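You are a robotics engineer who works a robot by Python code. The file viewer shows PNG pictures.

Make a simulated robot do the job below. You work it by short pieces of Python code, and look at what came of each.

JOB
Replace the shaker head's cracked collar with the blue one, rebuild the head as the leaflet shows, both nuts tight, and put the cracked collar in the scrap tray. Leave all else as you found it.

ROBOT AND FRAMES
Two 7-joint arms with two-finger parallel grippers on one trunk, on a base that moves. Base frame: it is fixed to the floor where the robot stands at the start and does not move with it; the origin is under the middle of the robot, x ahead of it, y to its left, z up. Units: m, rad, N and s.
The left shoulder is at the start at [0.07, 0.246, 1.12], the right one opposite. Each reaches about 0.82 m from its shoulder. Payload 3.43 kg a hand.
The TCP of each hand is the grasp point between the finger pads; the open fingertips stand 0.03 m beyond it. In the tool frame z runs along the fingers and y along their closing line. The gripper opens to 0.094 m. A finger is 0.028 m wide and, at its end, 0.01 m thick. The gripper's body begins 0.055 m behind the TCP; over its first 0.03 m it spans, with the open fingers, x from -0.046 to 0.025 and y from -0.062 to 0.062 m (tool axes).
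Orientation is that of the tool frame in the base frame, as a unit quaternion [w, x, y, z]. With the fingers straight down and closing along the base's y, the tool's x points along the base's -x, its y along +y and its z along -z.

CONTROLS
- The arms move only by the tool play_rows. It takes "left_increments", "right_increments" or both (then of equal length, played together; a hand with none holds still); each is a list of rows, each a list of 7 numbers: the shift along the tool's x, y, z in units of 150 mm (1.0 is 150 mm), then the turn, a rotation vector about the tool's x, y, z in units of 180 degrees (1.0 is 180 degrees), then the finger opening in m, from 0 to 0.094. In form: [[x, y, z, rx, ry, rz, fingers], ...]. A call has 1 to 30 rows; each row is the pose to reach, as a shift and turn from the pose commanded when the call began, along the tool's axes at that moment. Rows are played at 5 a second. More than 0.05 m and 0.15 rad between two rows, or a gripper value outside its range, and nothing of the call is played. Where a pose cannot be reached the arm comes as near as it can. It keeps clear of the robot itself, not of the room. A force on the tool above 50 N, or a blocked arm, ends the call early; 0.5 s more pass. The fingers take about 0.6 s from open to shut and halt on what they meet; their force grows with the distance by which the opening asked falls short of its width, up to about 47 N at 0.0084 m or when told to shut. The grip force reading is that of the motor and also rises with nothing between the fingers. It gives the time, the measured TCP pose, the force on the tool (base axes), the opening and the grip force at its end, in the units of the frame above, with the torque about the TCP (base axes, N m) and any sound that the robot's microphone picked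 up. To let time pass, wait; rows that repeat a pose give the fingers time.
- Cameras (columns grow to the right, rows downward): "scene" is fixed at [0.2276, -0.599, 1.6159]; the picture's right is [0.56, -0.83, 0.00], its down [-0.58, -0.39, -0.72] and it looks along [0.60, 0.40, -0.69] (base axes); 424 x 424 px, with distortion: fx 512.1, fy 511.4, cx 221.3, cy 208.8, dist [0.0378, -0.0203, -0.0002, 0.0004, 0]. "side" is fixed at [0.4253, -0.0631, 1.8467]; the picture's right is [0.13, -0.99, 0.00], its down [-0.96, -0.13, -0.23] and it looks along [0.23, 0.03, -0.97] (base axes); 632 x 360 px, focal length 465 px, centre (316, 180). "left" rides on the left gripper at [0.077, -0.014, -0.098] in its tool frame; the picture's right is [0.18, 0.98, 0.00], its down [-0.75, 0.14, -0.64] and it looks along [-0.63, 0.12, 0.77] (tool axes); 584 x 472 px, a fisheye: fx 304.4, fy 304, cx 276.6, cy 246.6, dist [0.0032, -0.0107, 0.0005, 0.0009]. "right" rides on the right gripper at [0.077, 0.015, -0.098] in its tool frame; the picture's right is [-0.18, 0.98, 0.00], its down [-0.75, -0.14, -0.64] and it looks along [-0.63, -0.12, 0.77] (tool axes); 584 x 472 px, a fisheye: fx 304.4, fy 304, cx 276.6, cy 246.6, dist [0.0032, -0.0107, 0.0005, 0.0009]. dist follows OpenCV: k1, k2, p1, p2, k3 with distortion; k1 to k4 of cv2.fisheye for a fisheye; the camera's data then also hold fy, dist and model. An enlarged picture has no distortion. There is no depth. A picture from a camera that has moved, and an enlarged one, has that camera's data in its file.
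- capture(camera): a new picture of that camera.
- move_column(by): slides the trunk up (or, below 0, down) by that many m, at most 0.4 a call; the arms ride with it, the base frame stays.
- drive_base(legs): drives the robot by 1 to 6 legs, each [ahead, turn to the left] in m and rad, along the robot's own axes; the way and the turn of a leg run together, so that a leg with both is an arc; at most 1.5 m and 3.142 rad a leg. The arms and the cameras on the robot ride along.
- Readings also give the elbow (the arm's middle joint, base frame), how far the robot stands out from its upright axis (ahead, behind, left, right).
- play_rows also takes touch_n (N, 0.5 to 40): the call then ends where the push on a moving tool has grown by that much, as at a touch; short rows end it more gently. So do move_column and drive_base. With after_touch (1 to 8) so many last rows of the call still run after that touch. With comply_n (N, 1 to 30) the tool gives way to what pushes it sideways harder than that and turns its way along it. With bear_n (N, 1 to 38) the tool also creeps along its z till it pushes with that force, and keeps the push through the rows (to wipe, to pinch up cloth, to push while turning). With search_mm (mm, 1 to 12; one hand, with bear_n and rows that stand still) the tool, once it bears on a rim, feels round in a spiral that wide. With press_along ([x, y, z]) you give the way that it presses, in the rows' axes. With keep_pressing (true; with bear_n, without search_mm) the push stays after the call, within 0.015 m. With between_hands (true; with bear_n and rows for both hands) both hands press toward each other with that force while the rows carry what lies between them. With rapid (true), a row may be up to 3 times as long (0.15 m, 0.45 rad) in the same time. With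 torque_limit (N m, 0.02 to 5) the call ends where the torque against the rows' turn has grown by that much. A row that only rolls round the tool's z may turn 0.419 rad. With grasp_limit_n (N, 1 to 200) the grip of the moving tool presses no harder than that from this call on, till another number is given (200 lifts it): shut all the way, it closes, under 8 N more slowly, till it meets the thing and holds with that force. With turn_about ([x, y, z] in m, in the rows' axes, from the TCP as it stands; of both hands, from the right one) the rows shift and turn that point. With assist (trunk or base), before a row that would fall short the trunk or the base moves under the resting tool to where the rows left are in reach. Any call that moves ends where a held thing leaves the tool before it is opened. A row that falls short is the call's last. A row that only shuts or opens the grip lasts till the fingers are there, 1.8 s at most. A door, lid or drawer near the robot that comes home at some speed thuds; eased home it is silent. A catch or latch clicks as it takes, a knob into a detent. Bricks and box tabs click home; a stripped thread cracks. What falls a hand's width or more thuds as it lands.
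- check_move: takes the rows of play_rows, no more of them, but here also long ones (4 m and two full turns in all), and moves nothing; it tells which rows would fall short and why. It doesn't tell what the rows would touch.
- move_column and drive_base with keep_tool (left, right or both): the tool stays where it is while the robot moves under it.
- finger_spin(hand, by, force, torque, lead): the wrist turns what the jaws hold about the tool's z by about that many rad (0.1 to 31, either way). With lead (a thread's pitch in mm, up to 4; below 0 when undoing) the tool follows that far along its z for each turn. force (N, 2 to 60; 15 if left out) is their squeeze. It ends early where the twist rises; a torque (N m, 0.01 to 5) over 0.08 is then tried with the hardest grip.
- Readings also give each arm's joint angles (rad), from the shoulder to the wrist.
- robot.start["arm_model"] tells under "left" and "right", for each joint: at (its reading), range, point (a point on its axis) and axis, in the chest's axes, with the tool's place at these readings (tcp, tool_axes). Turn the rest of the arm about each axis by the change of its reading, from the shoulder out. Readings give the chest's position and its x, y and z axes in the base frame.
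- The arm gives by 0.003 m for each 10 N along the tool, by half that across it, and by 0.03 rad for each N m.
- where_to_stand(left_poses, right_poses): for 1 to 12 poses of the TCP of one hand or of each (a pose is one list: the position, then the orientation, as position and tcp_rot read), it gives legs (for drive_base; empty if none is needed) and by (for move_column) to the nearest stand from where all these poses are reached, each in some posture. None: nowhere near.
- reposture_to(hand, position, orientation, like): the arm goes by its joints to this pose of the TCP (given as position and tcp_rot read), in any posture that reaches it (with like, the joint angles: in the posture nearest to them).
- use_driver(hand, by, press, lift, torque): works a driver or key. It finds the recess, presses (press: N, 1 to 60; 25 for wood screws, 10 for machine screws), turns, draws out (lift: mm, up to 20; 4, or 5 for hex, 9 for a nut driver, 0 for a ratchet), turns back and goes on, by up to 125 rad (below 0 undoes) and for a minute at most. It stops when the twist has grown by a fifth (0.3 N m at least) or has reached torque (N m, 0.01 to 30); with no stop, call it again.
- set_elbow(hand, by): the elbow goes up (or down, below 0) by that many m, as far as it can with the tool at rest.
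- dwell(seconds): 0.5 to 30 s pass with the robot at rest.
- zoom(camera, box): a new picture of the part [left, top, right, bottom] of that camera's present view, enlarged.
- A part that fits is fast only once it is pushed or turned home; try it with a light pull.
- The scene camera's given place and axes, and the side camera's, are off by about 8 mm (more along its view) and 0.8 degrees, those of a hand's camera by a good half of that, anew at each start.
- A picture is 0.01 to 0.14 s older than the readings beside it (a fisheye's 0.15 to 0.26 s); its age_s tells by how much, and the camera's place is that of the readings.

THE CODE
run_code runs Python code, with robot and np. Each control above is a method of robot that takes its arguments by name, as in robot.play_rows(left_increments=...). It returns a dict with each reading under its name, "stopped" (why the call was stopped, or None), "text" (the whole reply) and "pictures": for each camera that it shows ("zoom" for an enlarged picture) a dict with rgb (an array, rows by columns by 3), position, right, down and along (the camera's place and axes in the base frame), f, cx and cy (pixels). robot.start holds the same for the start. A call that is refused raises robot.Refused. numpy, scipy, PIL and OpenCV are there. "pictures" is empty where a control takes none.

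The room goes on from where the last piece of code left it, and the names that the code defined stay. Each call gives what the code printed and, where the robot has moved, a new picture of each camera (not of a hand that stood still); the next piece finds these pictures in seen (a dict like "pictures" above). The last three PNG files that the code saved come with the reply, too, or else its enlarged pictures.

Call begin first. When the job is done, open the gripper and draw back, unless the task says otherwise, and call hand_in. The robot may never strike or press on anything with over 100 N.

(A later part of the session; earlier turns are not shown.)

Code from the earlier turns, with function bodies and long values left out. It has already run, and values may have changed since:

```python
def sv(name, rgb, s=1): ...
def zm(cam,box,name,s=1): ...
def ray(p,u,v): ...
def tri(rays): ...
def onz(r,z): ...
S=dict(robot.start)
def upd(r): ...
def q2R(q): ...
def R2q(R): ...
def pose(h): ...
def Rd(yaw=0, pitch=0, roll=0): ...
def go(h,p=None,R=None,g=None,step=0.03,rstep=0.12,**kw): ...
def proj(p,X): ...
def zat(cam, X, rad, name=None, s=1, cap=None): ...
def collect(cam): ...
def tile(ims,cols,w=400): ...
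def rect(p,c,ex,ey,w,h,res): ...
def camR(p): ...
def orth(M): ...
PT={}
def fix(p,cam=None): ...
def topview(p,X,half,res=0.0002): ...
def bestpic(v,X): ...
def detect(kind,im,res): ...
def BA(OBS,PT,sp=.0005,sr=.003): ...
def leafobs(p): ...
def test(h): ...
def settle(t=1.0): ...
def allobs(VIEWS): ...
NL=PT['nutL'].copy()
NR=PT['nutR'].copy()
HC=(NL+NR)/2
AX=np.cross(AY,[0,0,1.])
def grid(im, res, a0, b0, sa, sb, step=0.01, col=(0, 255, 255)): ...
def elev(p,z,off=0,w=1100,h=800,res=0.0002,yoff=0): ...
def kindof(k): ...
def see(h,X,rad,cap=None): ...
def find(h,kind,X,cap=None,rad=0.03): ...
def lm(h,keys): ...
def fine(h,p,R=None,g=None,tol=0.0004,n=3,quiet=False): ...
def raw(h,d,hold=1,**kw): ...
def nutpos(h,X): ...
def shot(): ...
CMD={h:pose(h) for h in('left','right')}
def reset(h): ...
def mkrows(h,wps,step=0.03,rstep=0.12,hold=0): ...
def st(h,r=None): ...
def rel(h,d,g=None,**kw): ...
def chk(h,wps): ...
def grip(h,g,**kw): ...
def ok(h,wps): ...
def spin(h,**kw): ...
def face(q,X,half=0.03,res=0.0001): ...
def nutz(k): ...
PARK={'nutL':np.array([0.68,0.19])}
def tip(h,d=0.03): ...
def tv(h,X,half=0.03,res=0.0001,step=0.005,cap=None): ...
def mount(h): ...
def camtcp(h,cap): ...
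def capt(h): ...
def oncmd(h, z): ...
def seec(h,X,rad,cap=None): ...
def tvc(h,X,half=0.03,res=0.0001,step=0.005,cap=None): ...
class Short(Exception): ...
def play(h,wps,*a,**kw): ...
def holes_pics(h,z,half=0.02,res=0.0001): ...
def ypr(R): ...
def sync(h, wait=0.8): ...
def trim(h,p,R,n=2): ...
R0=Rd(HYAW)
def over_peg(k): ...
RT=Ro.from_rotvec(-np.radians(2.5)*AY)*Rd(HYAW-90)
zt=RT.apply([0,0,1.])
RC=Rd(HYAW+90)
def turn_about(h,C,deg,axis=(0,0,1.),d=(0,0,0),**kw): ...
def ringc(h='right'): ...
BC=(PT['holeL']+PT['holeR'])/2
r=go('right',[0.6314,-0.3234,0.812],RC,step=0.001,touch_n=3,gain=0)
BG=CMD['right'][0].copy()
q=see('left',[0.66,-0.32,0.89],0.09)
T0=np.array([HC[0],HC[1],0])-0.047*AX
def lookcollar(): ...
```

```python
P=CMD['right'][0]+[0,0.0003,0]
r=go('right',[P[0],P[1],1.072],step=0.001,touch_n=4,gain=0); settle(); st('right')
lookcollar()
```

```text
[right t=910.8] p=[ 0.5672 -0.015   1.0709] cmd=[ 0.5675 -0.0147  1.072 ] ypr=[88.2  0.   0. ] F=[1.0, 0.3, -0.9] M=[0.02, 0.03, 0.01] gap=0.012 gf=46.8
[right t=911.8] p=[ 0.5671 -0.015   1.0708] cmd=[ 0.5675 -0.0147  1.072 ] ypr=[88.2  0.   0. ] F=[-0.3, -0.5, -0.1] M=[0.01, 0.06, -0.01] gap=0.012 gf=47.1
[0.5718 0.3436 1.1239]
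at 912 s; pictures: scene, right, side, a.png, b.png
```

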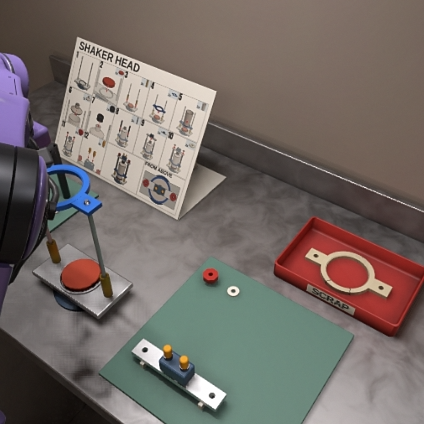

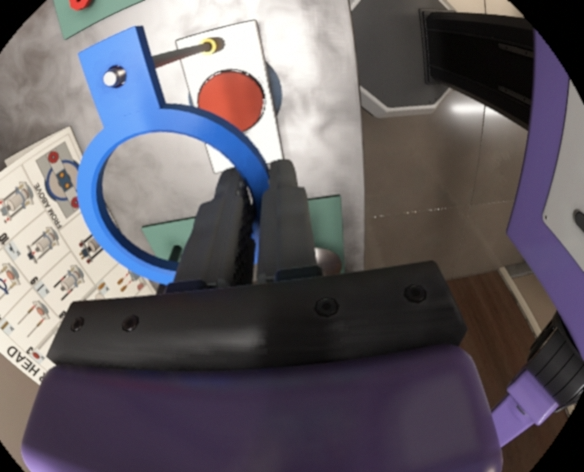

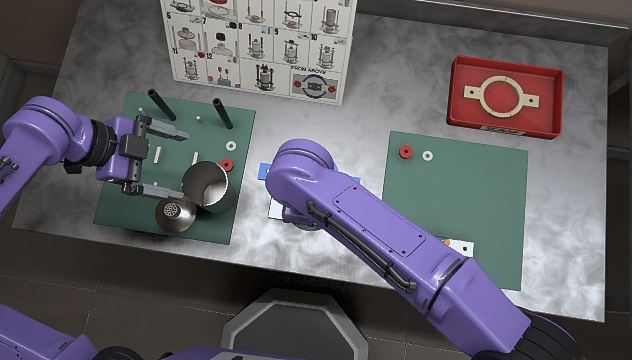

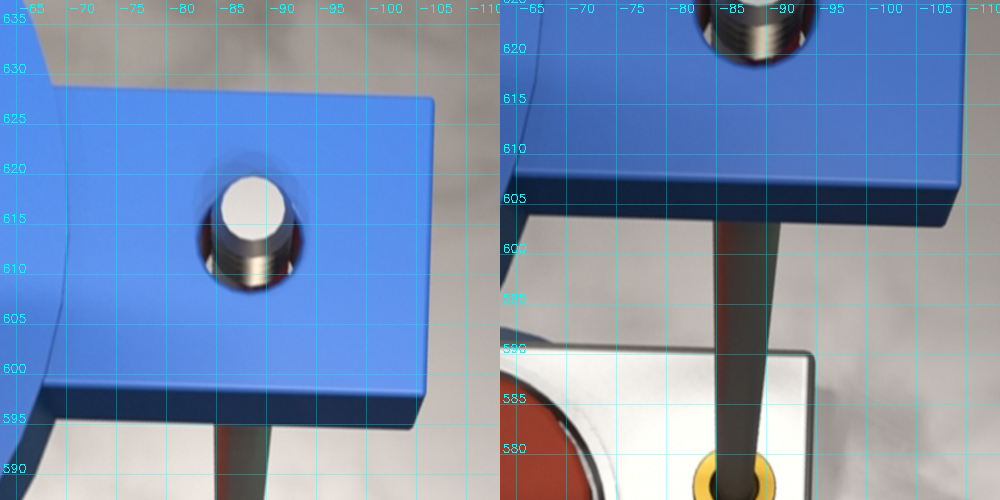

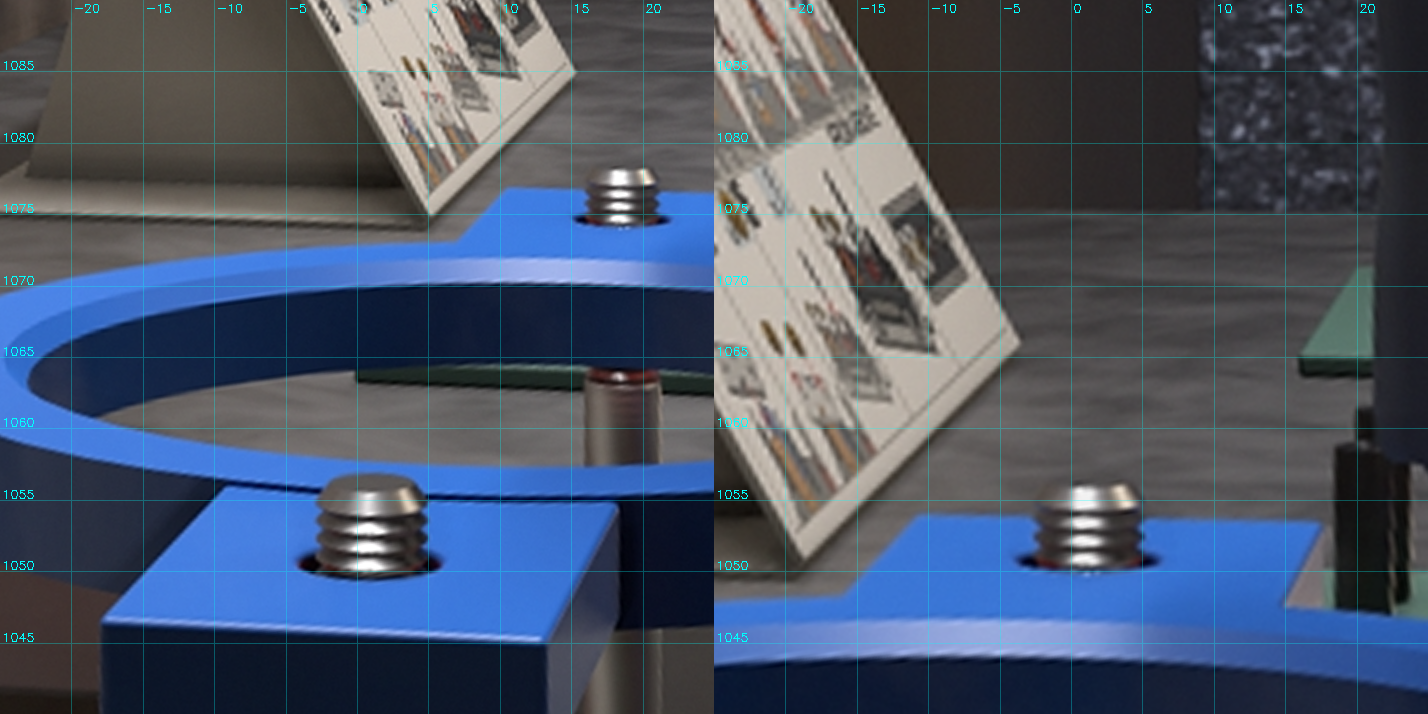

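```python
for z in (1.0,0.91):
    r=go('right',[P[0],P[1],z],step=0.004,touch_n=4,gain=0); print(S['right_elbow']); assert not r['stopped']
r=go('right',[P[0],P[1],0.89],step=0.001,touch_n=3,gain=0); settle(); st('right')
q=see('left',[0.6,-0.016,0.87],0.09); sv('b.png',q['rgb'][::-1,::-1],1.5)
```

```text
[right t=916.0] p=[ 0.5656 -0.0145  0.9991] cmd=[ 0.5675 -0.0147  1.    ] ypr=[88.2  0.   0. ] F=[0.2, -1.2, -0.3] M=[-0.01, 0.03, 0.01] gap=0.012 gf=47.7
[0.3948, -0.2701, 1.3246]
[right t=921.1] p=[ 0.5663 -0.0147  0.9077] cmd=[ 0.5675 -0.0147  0.91  ] ypr=[88.2  0.   0. ] F=[0.1, 0.2, 0.1] M=[0.02, 0.03, 0.0] gap=0.012 gf=47.5
[0.4286, -0.2411, 1.3025]
[right t=924.8] p=[ 0.5665 -0.015   0.8975] cmd=[ 0.5665 -0.015   0.8975] ypr=[88.2 -0.  -0.2] F=[-0.1, -0.5, 2.5] M=[0.02, -0.09, 0.0] gap=0.012 gf=47.0 STOP=stopped in row 16 (right hand): the force on the tool changed by as much as was asked; the commanded pose now lies on the row's line, as far along as the tool got
   > stopped in row 16 (right hand): the force on the tool changed by as much as was asked; the commanded pose now lies on the row's line, as far along as the tool got
[right t=925.8] p=[ 0.5672 -0.0146  0.8978] cmd=[ 0.5665 -0.015   0.8975] ypr=[88.2 -0.  -0.2] F=[0.4, -0.4, 0.3] M=[0.0, 0.02, -0.02] gap=0.012 gf=46.9
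at 926 s; pictures: scene, right, side, b.png
```

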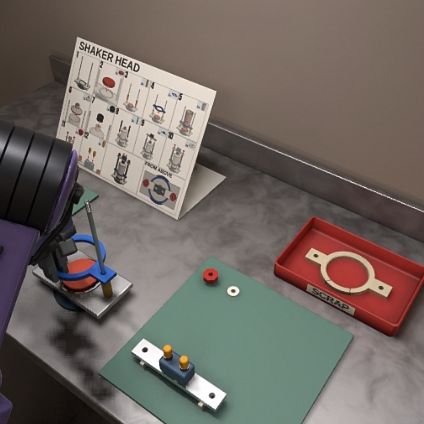

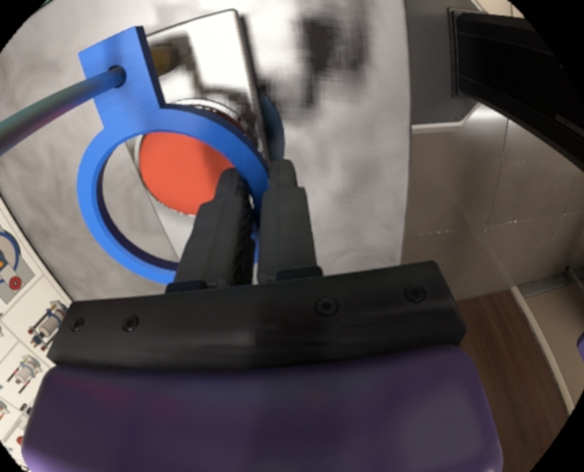

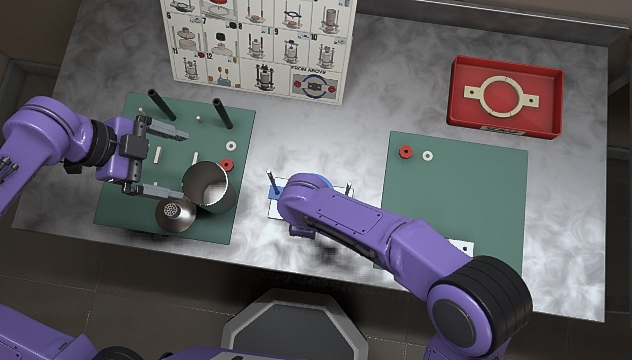

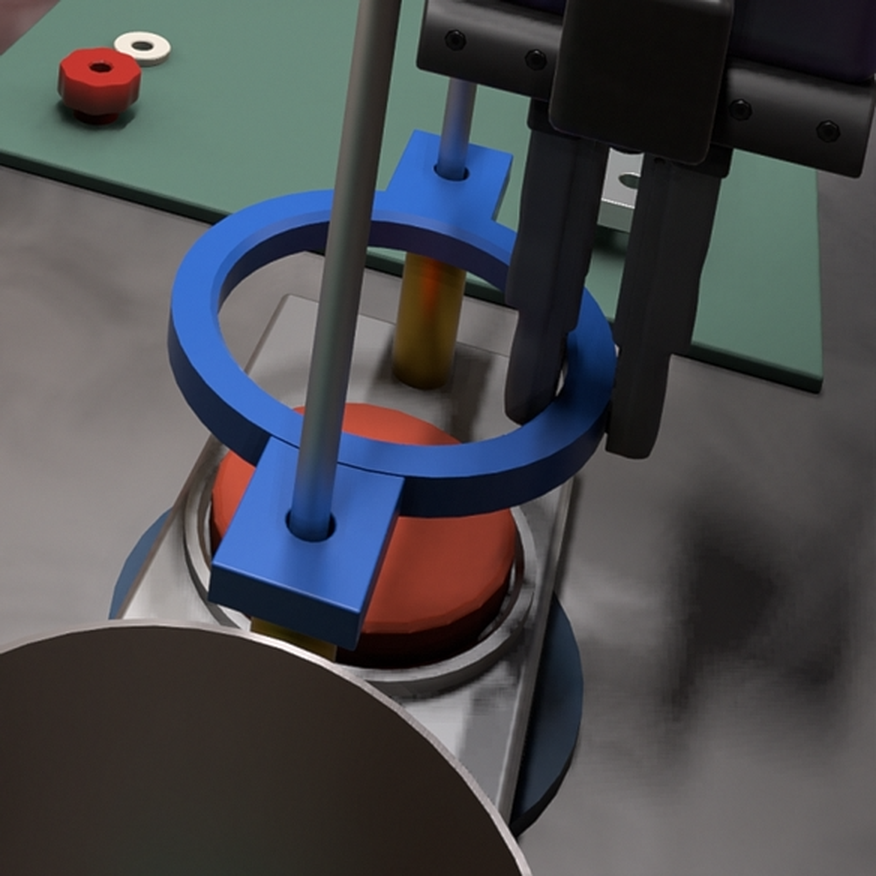

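```python
grip('right',0.028,quiet=True); r=go('right',[P[0],P[1],1.0],step=0.008,touch_n=5,gain=0,quiet=True); assert not r['stopped']
go('right',[P[0],P[1],1.13],step=0.02,quiet=True); settle()
sv('b.png',tvc('right',[HC[0],HC[1],0.877],0.1,0.0002,0.01))
go('right',[0.58,-0.2,1.14],RC,0.094,quiet=True)
OBSR=([0.60,-0.25,1.08],Rd(85,35))
if ok('right',[(*OBSR,None)]): go('right',*OBSR)
TP=np.array([0.5626,0.1965,0.9434])
go('left',TP-0.17*zt,RT,0.03,quiet=True); trim('left',TP-0.06*zt,RT)
sv('a.png',tvc('left',[0.607,0.196,0.9379],0.06,0.00015))
```

```text
every row is in reach
[right t=938.9] p=[ 0.6    -0.2501  1.0791] cmd=[ 0.6    -0.25    1.0797] ypr=[ 85.2 -35.    0.3] F=[-0.4, -0.7, 1.1] M=[-0.01, 0.01, 0.0] gap=0.094 gf=0.1
  trim left cam [0.56   0.1953 1.0046] [-91.8    0.11   2.42] read [0.5617 0.1964 1.0054] [-91.78  -0.05   2.19]
at 945 s; pictures: scene, right, left, side, b.png, a.png
```

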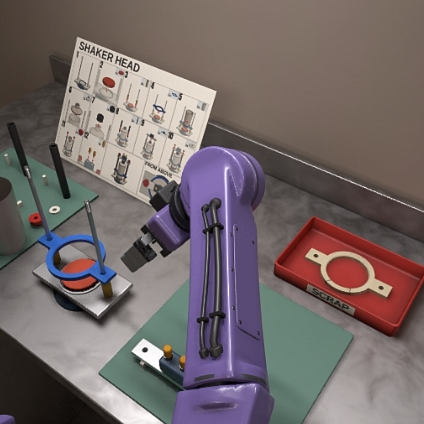

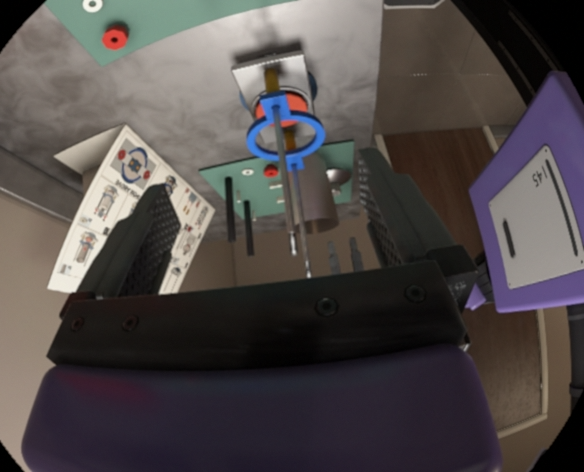

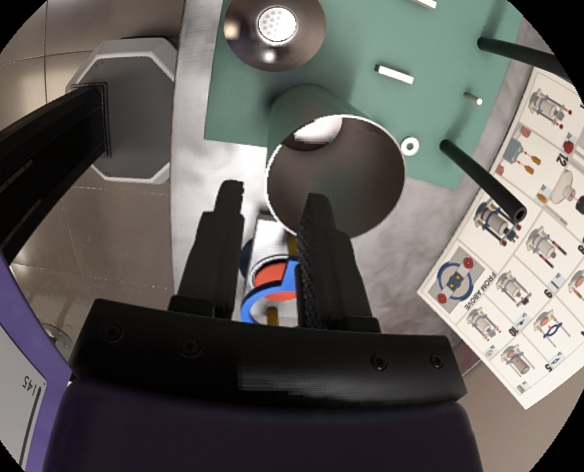

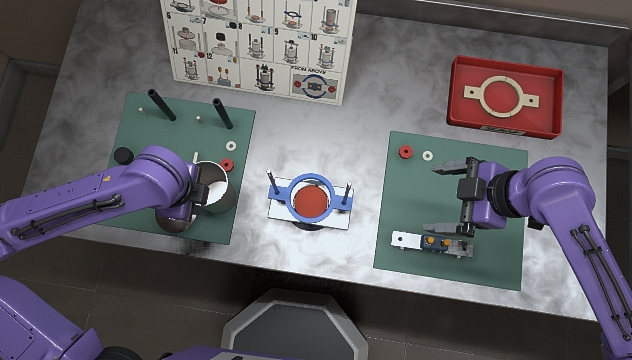

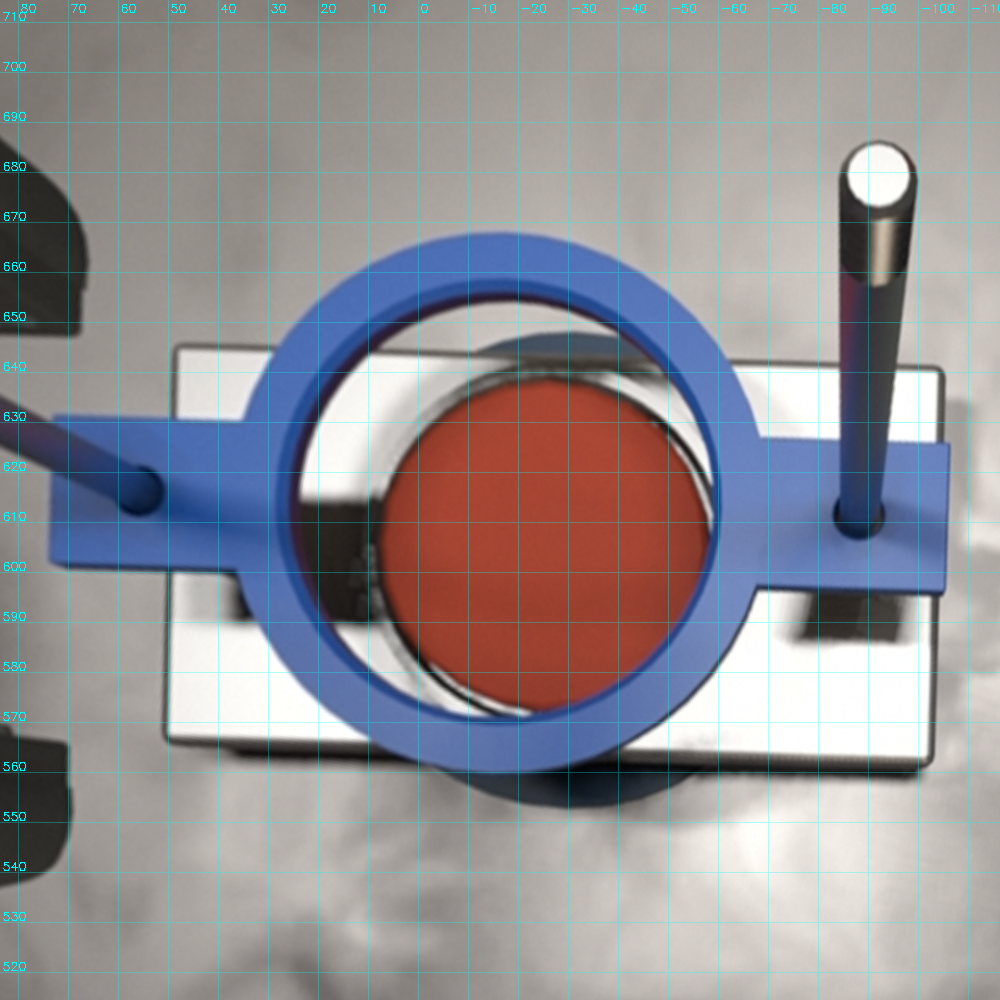

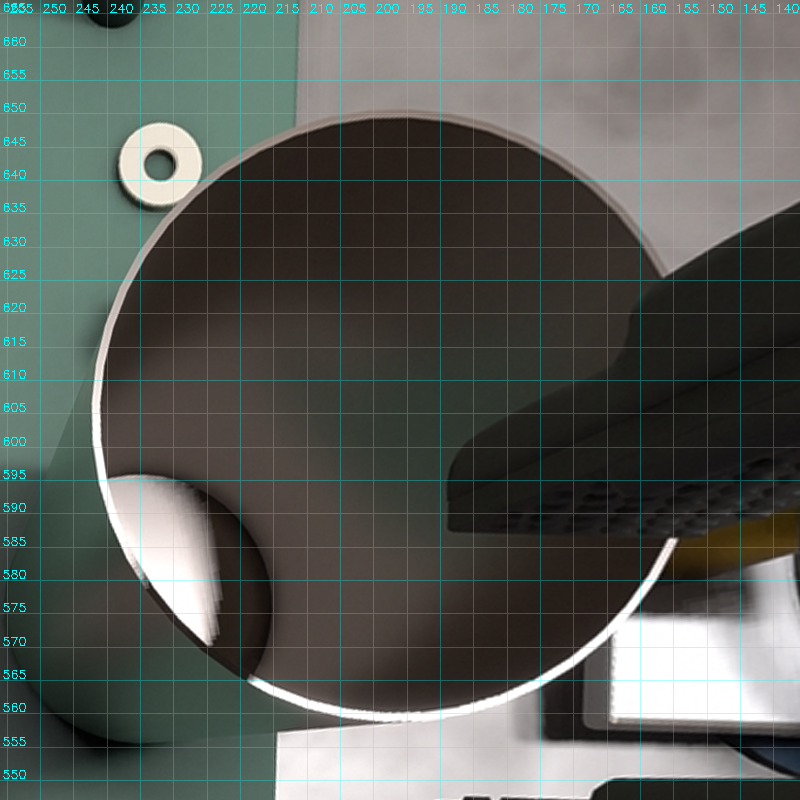

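```python
TP2=TP+[-0.001,0.001,0]
r=go('left',TP2,RT,step=0.005,touch_n=4,gain=0); assert not r['stopped']
grip('left',0.012,quiet=True); play('left',[(None,None,0.007),(None,None,0.007),(None,None,0.0)],hold=3); settle(); st('left')
go('left',TP2+[0,0,0.02],step=0.004,gain=0)
TG0=np.array([0.5700,-0.0153,0.980])
play('left',[([TP2[0],TP2[1],1.235],None,None),([TG0[0],TG0[1],1.235],None,None)],step=0.02)
r=go('left',TG0+[0,0,0.075],step=0.008,touch_n=4); assert not r['stopped']
trim('left',TG0+[0,0,0.064],RT,1)
def looktin():
    zb=CMD['left'][0][2]-0.1555; cap=capt('left')
    sv('a.png',np.hstack([tvc('left',[HC[0],HC[1],zb],0.06,0.00015,cap=cap),tvc('left',[HC[0],HC[1],0.877],0.06,0.00015,cap=cap)]))
    q=see('right',[HC[0],HC[1],0.87],0.08); a=face(q,[HC[0],HC[1],0.87],0.06,0.00015)
    q=see('scene',[HC[0],HC[1],0.87],0.08); sv('b.png',np.hstack([a,face(q,[HC[0],HC[1],0.87],0.06,0.00015)]))
looktin()
```

```text
[left t=948.1] p=[0.563  0.1971 0.9444] cmd=[0.5616 0.1975 0.9434] ypr=[-91.8  -0.    2.2] F=[0.4, 0.3, -0.7] M=[-0.02, 0.0, -0.02] gap=0.0296 gf=0.0
[left t=951.0] p=[0.5631 0.197  0.9442] cmd=[0.5616 0.1975 0.9434] ypr=[-91.8   0.    2.4] F=[0.4, 0.1, 0.0] M=[0.03, -0.04, 0.0] gap=0.0044 gf=47.5
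[left t=952.0] p=[0.5632 0.197  0.9442] cmd=[0.5616 0.1975 0.9434] ypr=[-91.8   0.    2.4] F=[1.0, -0.4, 0.7] M=[0.02, -0.02, -0.01] gap=0.0044 gf=47.2
[left t=953.4] p=[0.5628 0.1982 0.9629] cmd=[0.5616 0.1975 0.9634] ypr=[-91.6  -0.1   2.6] F=[0.5, 0.6, -2.7] M=[-0.01, 0.08, 0.01] gap=0.0043 gf=46.9
[left t=959.0] p=[ 0.5705 -0.0143  1.2348] cmd=[ 0.5701 -0.015   1.2349] ypr=[-91.7  -0.    2.7] F=[-0.2, -0.4, -1.0] M=[0.0, 0.1, -0.01] gap=0.0043 gf=46.7
[left t=966.7] p=[ 0.5715 -0.0169  1.0539] cmd=[ 0.5705 -0.0158  1.0547] ypr=[-91.7  -0.    2.7] F=[0.9, -1.1, -3.7] M=[0.02, 0.07, 0.02] gap=0.0043 gf=47.1
  trim left cam [ 0.5686 -0.0152  1.0449] [-91.73   0.04   2.56] read [ 0.5702 -0.0149  1.046 ] [-91.7   -0.04   2.68]
at 969 s; pictures: scene, left, side, a.png, b.png
```

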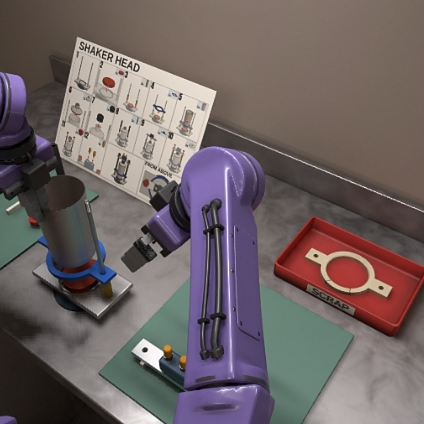

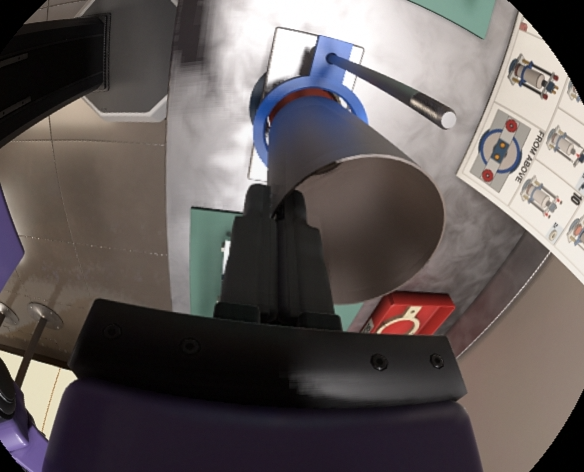

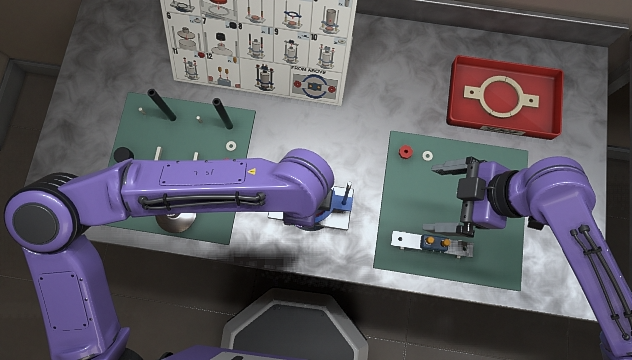

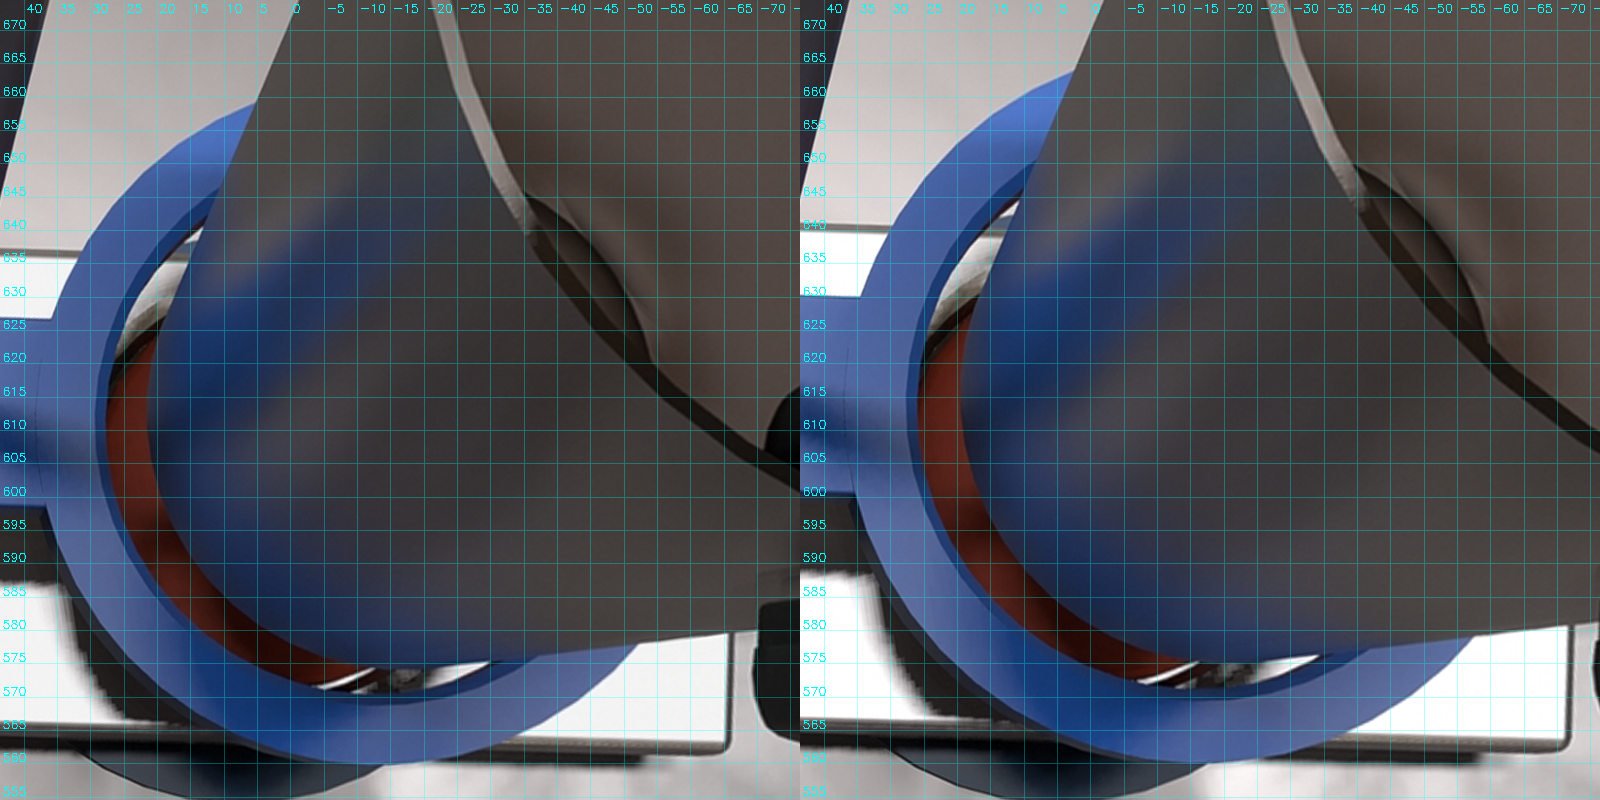

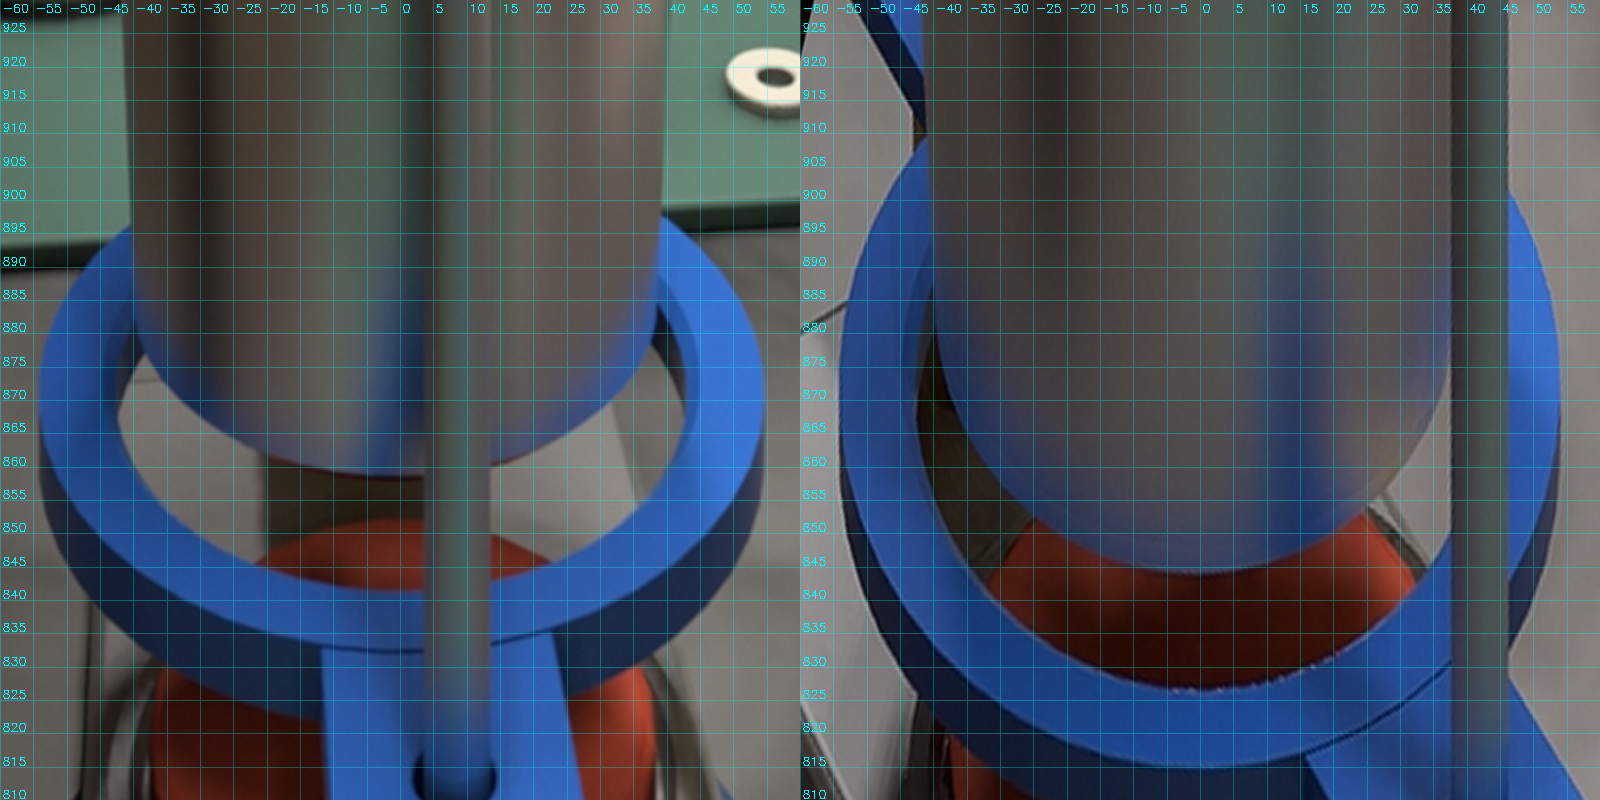

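```python
P=CMD['left'][0]+[0.0008,0.0009,0]
r=go('left',[P[0],P[1],0.995],step=0.003,touch_n=4,gain=0); assert not r['stopped']
r=go('left',[P[0],P[1],0.972],step=0.001,touch_n=4,gain=0); settle(); st('left')
q=see('right',[HC[0],HC[1],0.85],0.08); a=face(q,[HC[0],HC[1],0.85],0.06,0.00015)
q=see('scene',[HC[0],HC[1],0.85],0.08); sv('b.png',np.hstack([a,face(q,[HC[0],HC[1],0.85],0.06,0.00015)]))
```

```text
[left t=972.9] p=[ 0.5723 -0.014   0.9954] cmd=[ 0.5708 -0.0144  0.995 ] ypr=[-91.7  -0.    2.7] F=[-0.8, 1.1, -1.8] M=[0.01, 0.12, 0.0] gap=0.0043 gf=47.2
[left t=976.5] p=[ 0.5722 -0.0132  0.985 ] cmd=[ 0.5722 -0.0132  0.985 ] ypr=[-91.7   0.    2.8] F=[0.4, 0.2, -1.2] M=[0.06, 0.07, 0.02] gap=0.0043 gf=46.7 STOP=stopped in row 15 (left hand): the force on the tool changed by as much as was asked; the commanded pose now lies on the row's line, as far along as the tool got
   > stopped in row 15 (left hand): the force on the tool changed by as much as was asked; the commanded pose now lies on the row's line, as far along as the tool got
[left t=977.5] p=[ 0.5722 -0.0133  0.985 ] cmd=[ 0.5722 -0.0132  0.985 ] ypr=[-91.7  -0.    2.7] F=[1.2, 0.2, -2.2] M=[0.05, 0.05, 0.0] gap=0.0043 gf=47.3
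at 977 s; pictures: scene, left, side, b.png
```

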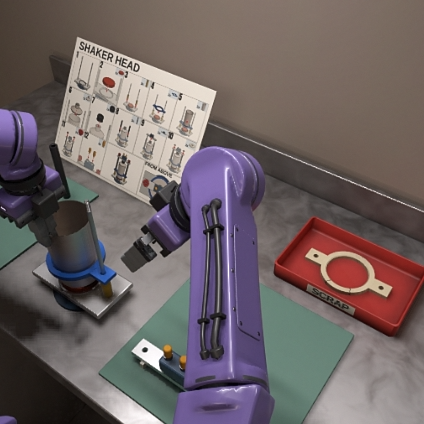

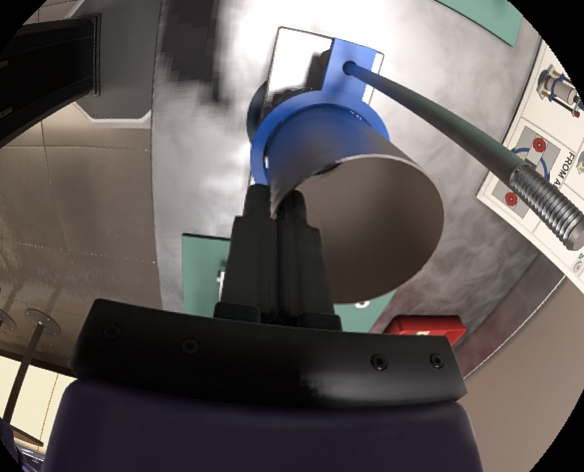

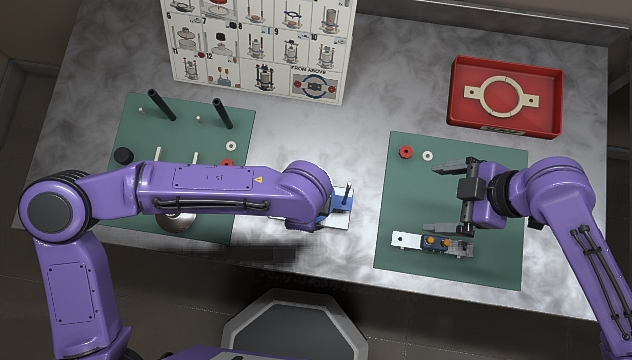

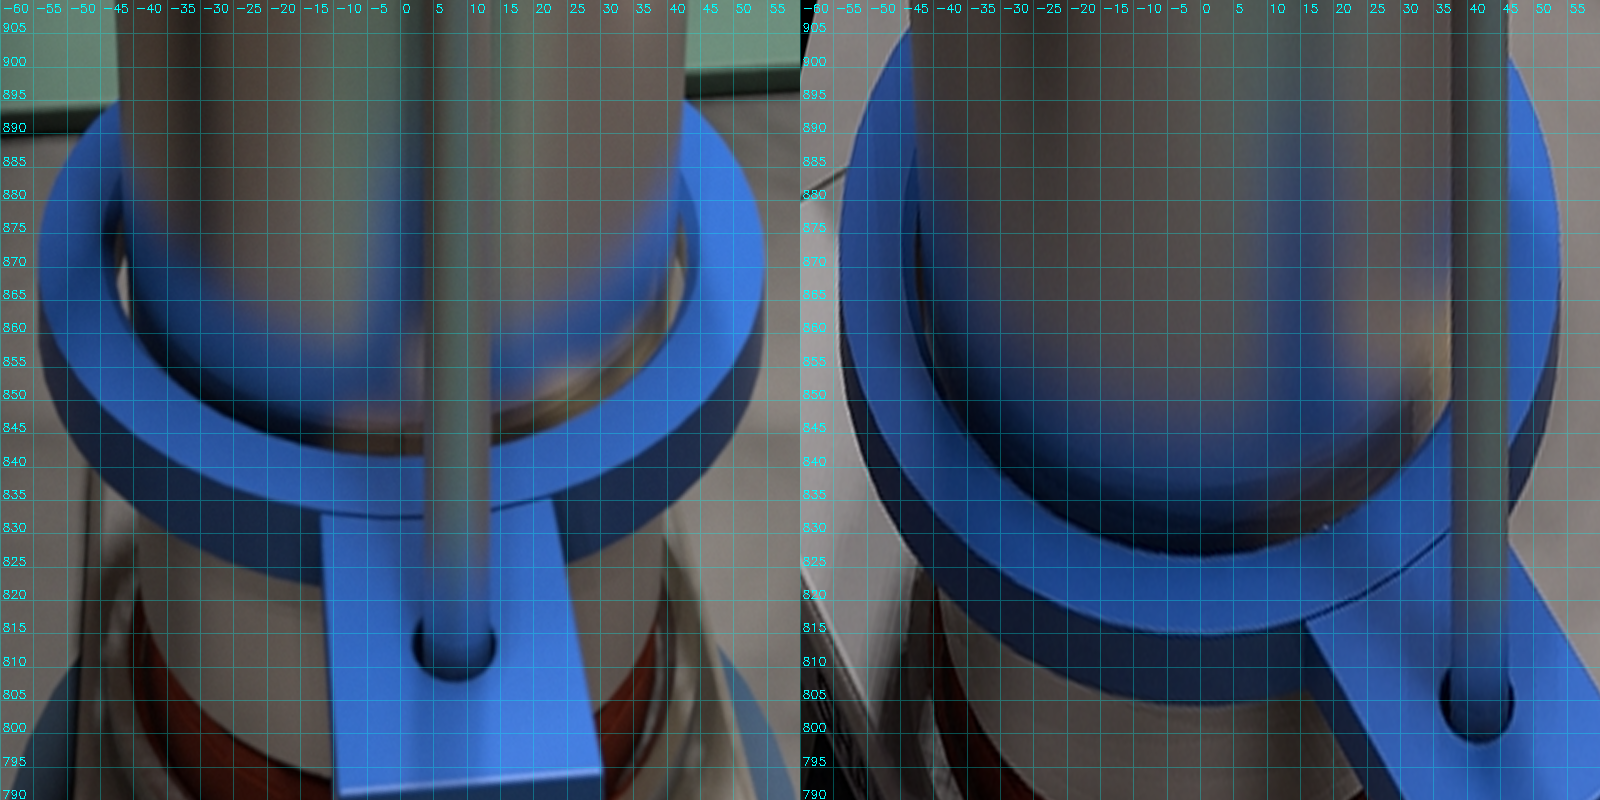

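```python
q=see('scene',[HC[0],HC[1],0.9],0.13); a=face(q,[HC[0],HC[1],0.9],0.12,0.0003)
play('left',[(None,None,0.008),(None,None,0.008),(None,None,0.03)],hold=3); go('left',CMD['left'][0]-0.06*zt,step=0.012,quiet=True); settle()
sv('a.png',tvc('left',[HC[0],HC[1],0.9745],0.06,0.00015))
q=see('scene',[HC[0],HC[1],0.9],0.13); sv('b.png',np.hstack([a,face(q,[HC[0],HC[1],0.9],0.12,0.0003)]))
q=see('right',[HC[0],HC[1],0.85],0.08); a=face(q,[HC[0],HC[1],0.85],0.06,0.00015)
q=see('scene',[HC[0],HC[1],0.98],0.07); sv('c.png',np.hstack([a,face(q,[HC[0],HC[1],0.98],0.06,0.00015)]))
```

```text
[left t=979.0] p=[ 0.5723 -0.0136  0.9851] cmd=[ 0.5722 -0.0132  0.985 ] ypr=[-91.7  -0.    2.7] F=[0.5, -0.8, 1.3] M=[-0.01, -0.02, -0.03] gap=0.0296 gf=0.0
at 982 s; pictures: scene, left, side, a.png, b.png, c.png
```

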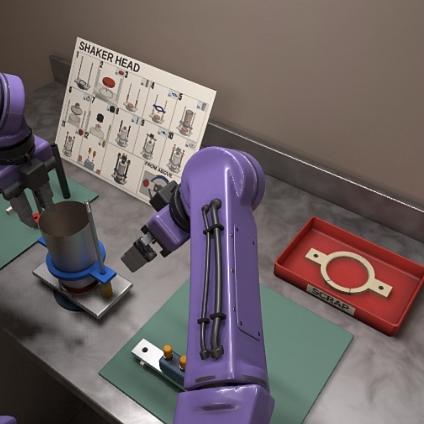

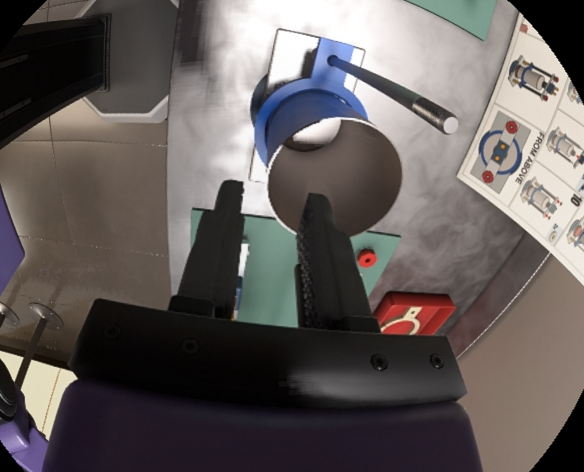

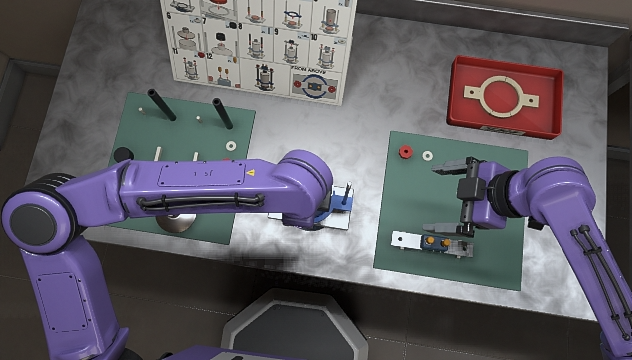

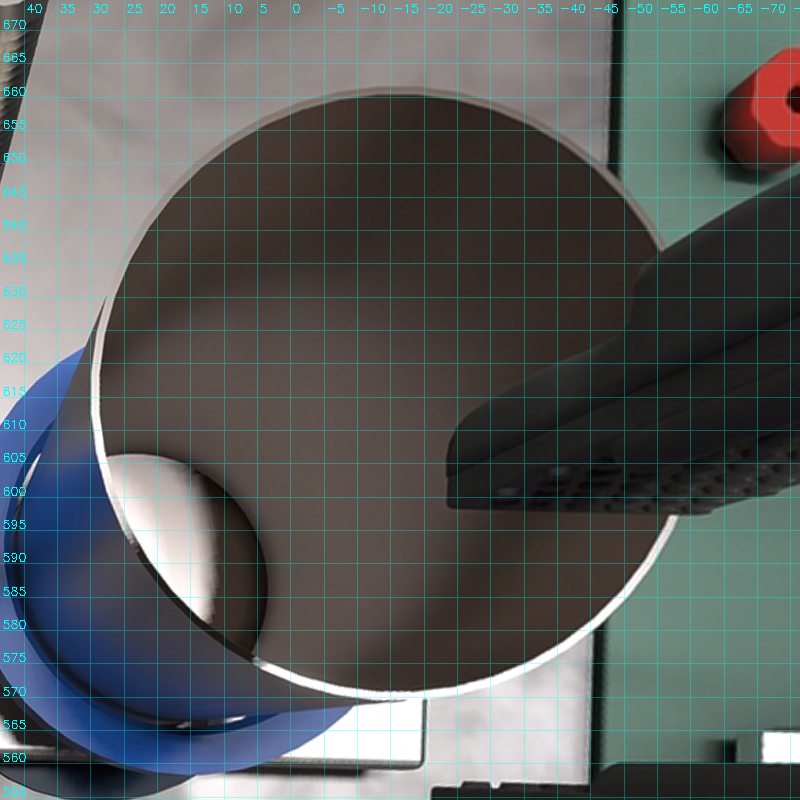

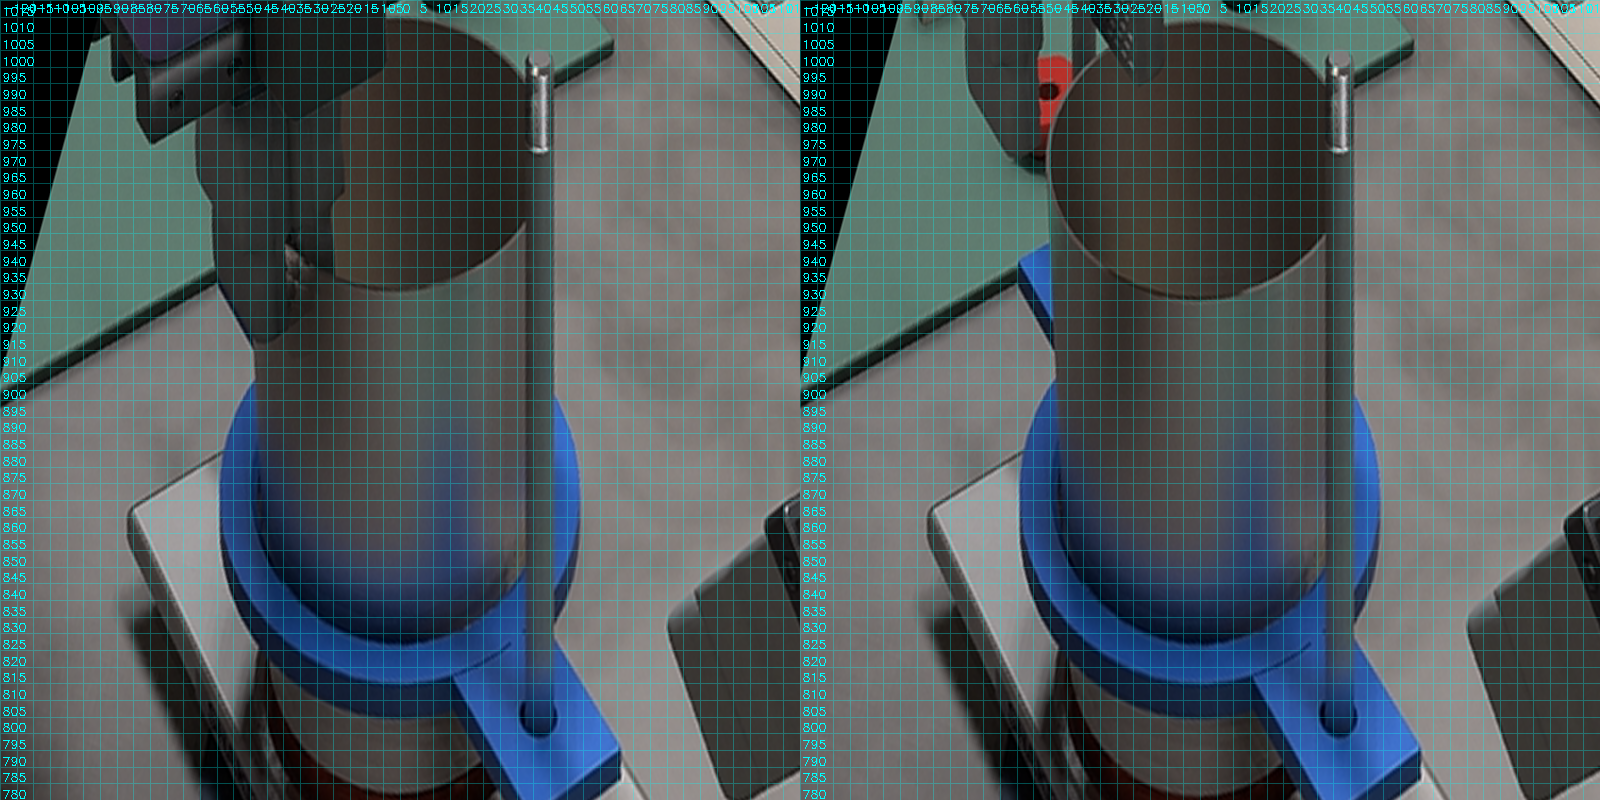

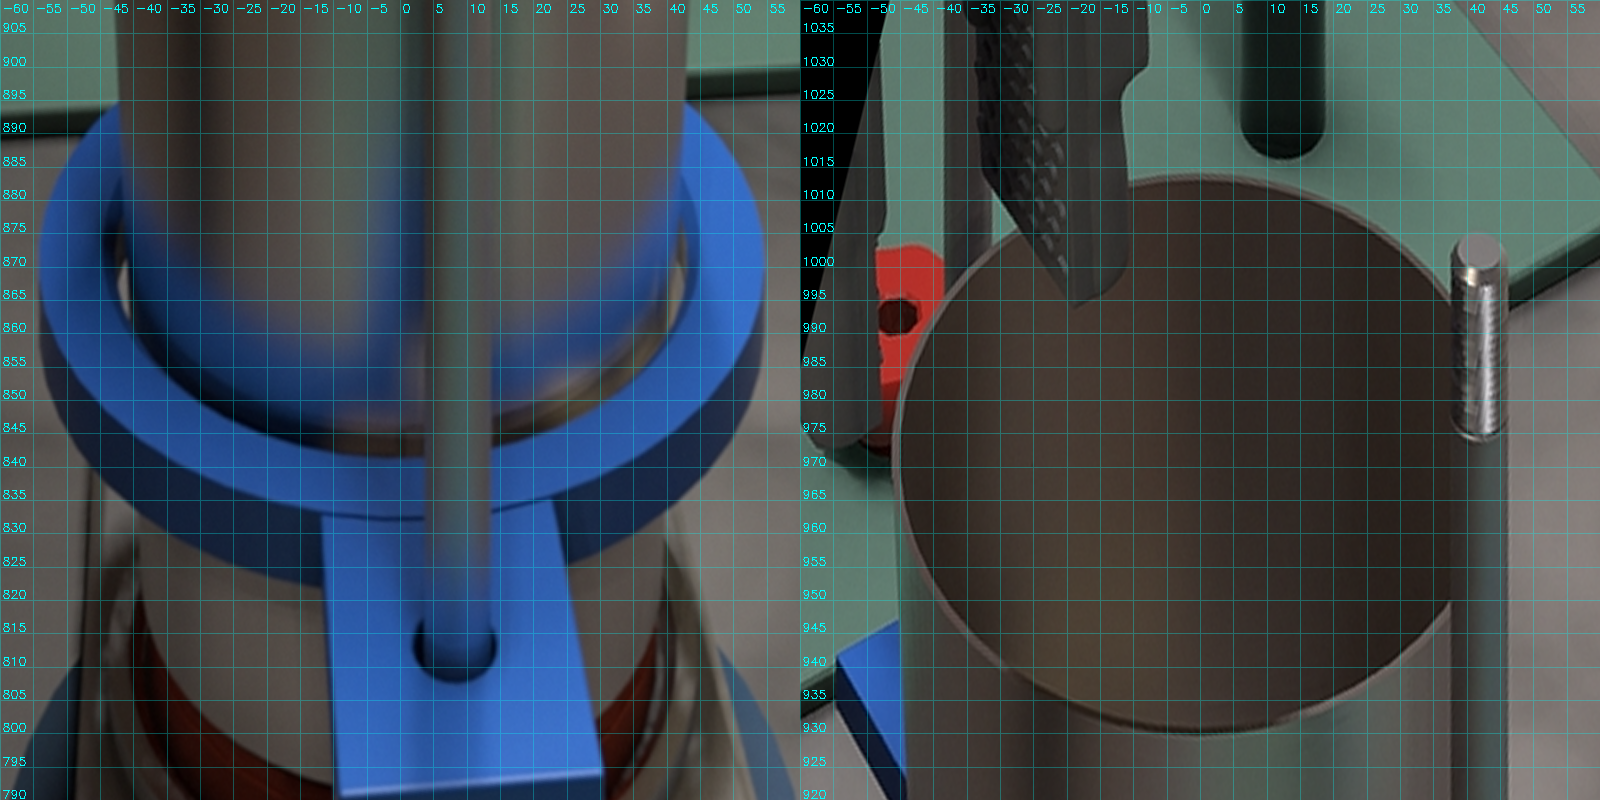

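```python
go('left',[0.57,-0.013,1.13],step=0.02,quiet=True); go('left',[0.56,0.2,1.13],Rd(-30),0.05,quiet=True)
go('left',[*PARK['lid'],0.95],R0,quiet=True); trim('left',[*PARK['lid'],0.89],R0,1)
sv('a.png',tvc('left',[*PARK['lid'],0.8383],0.03))
```

```text
trim left cam [0.5577 0.2884 0.8912] [-1.63 -0.17  0.04] read [0.5583 0.2884 0.8904] [-1.6  -0.34  0.  ]
at 990 s; pictures: scene, left, side, a.png
```

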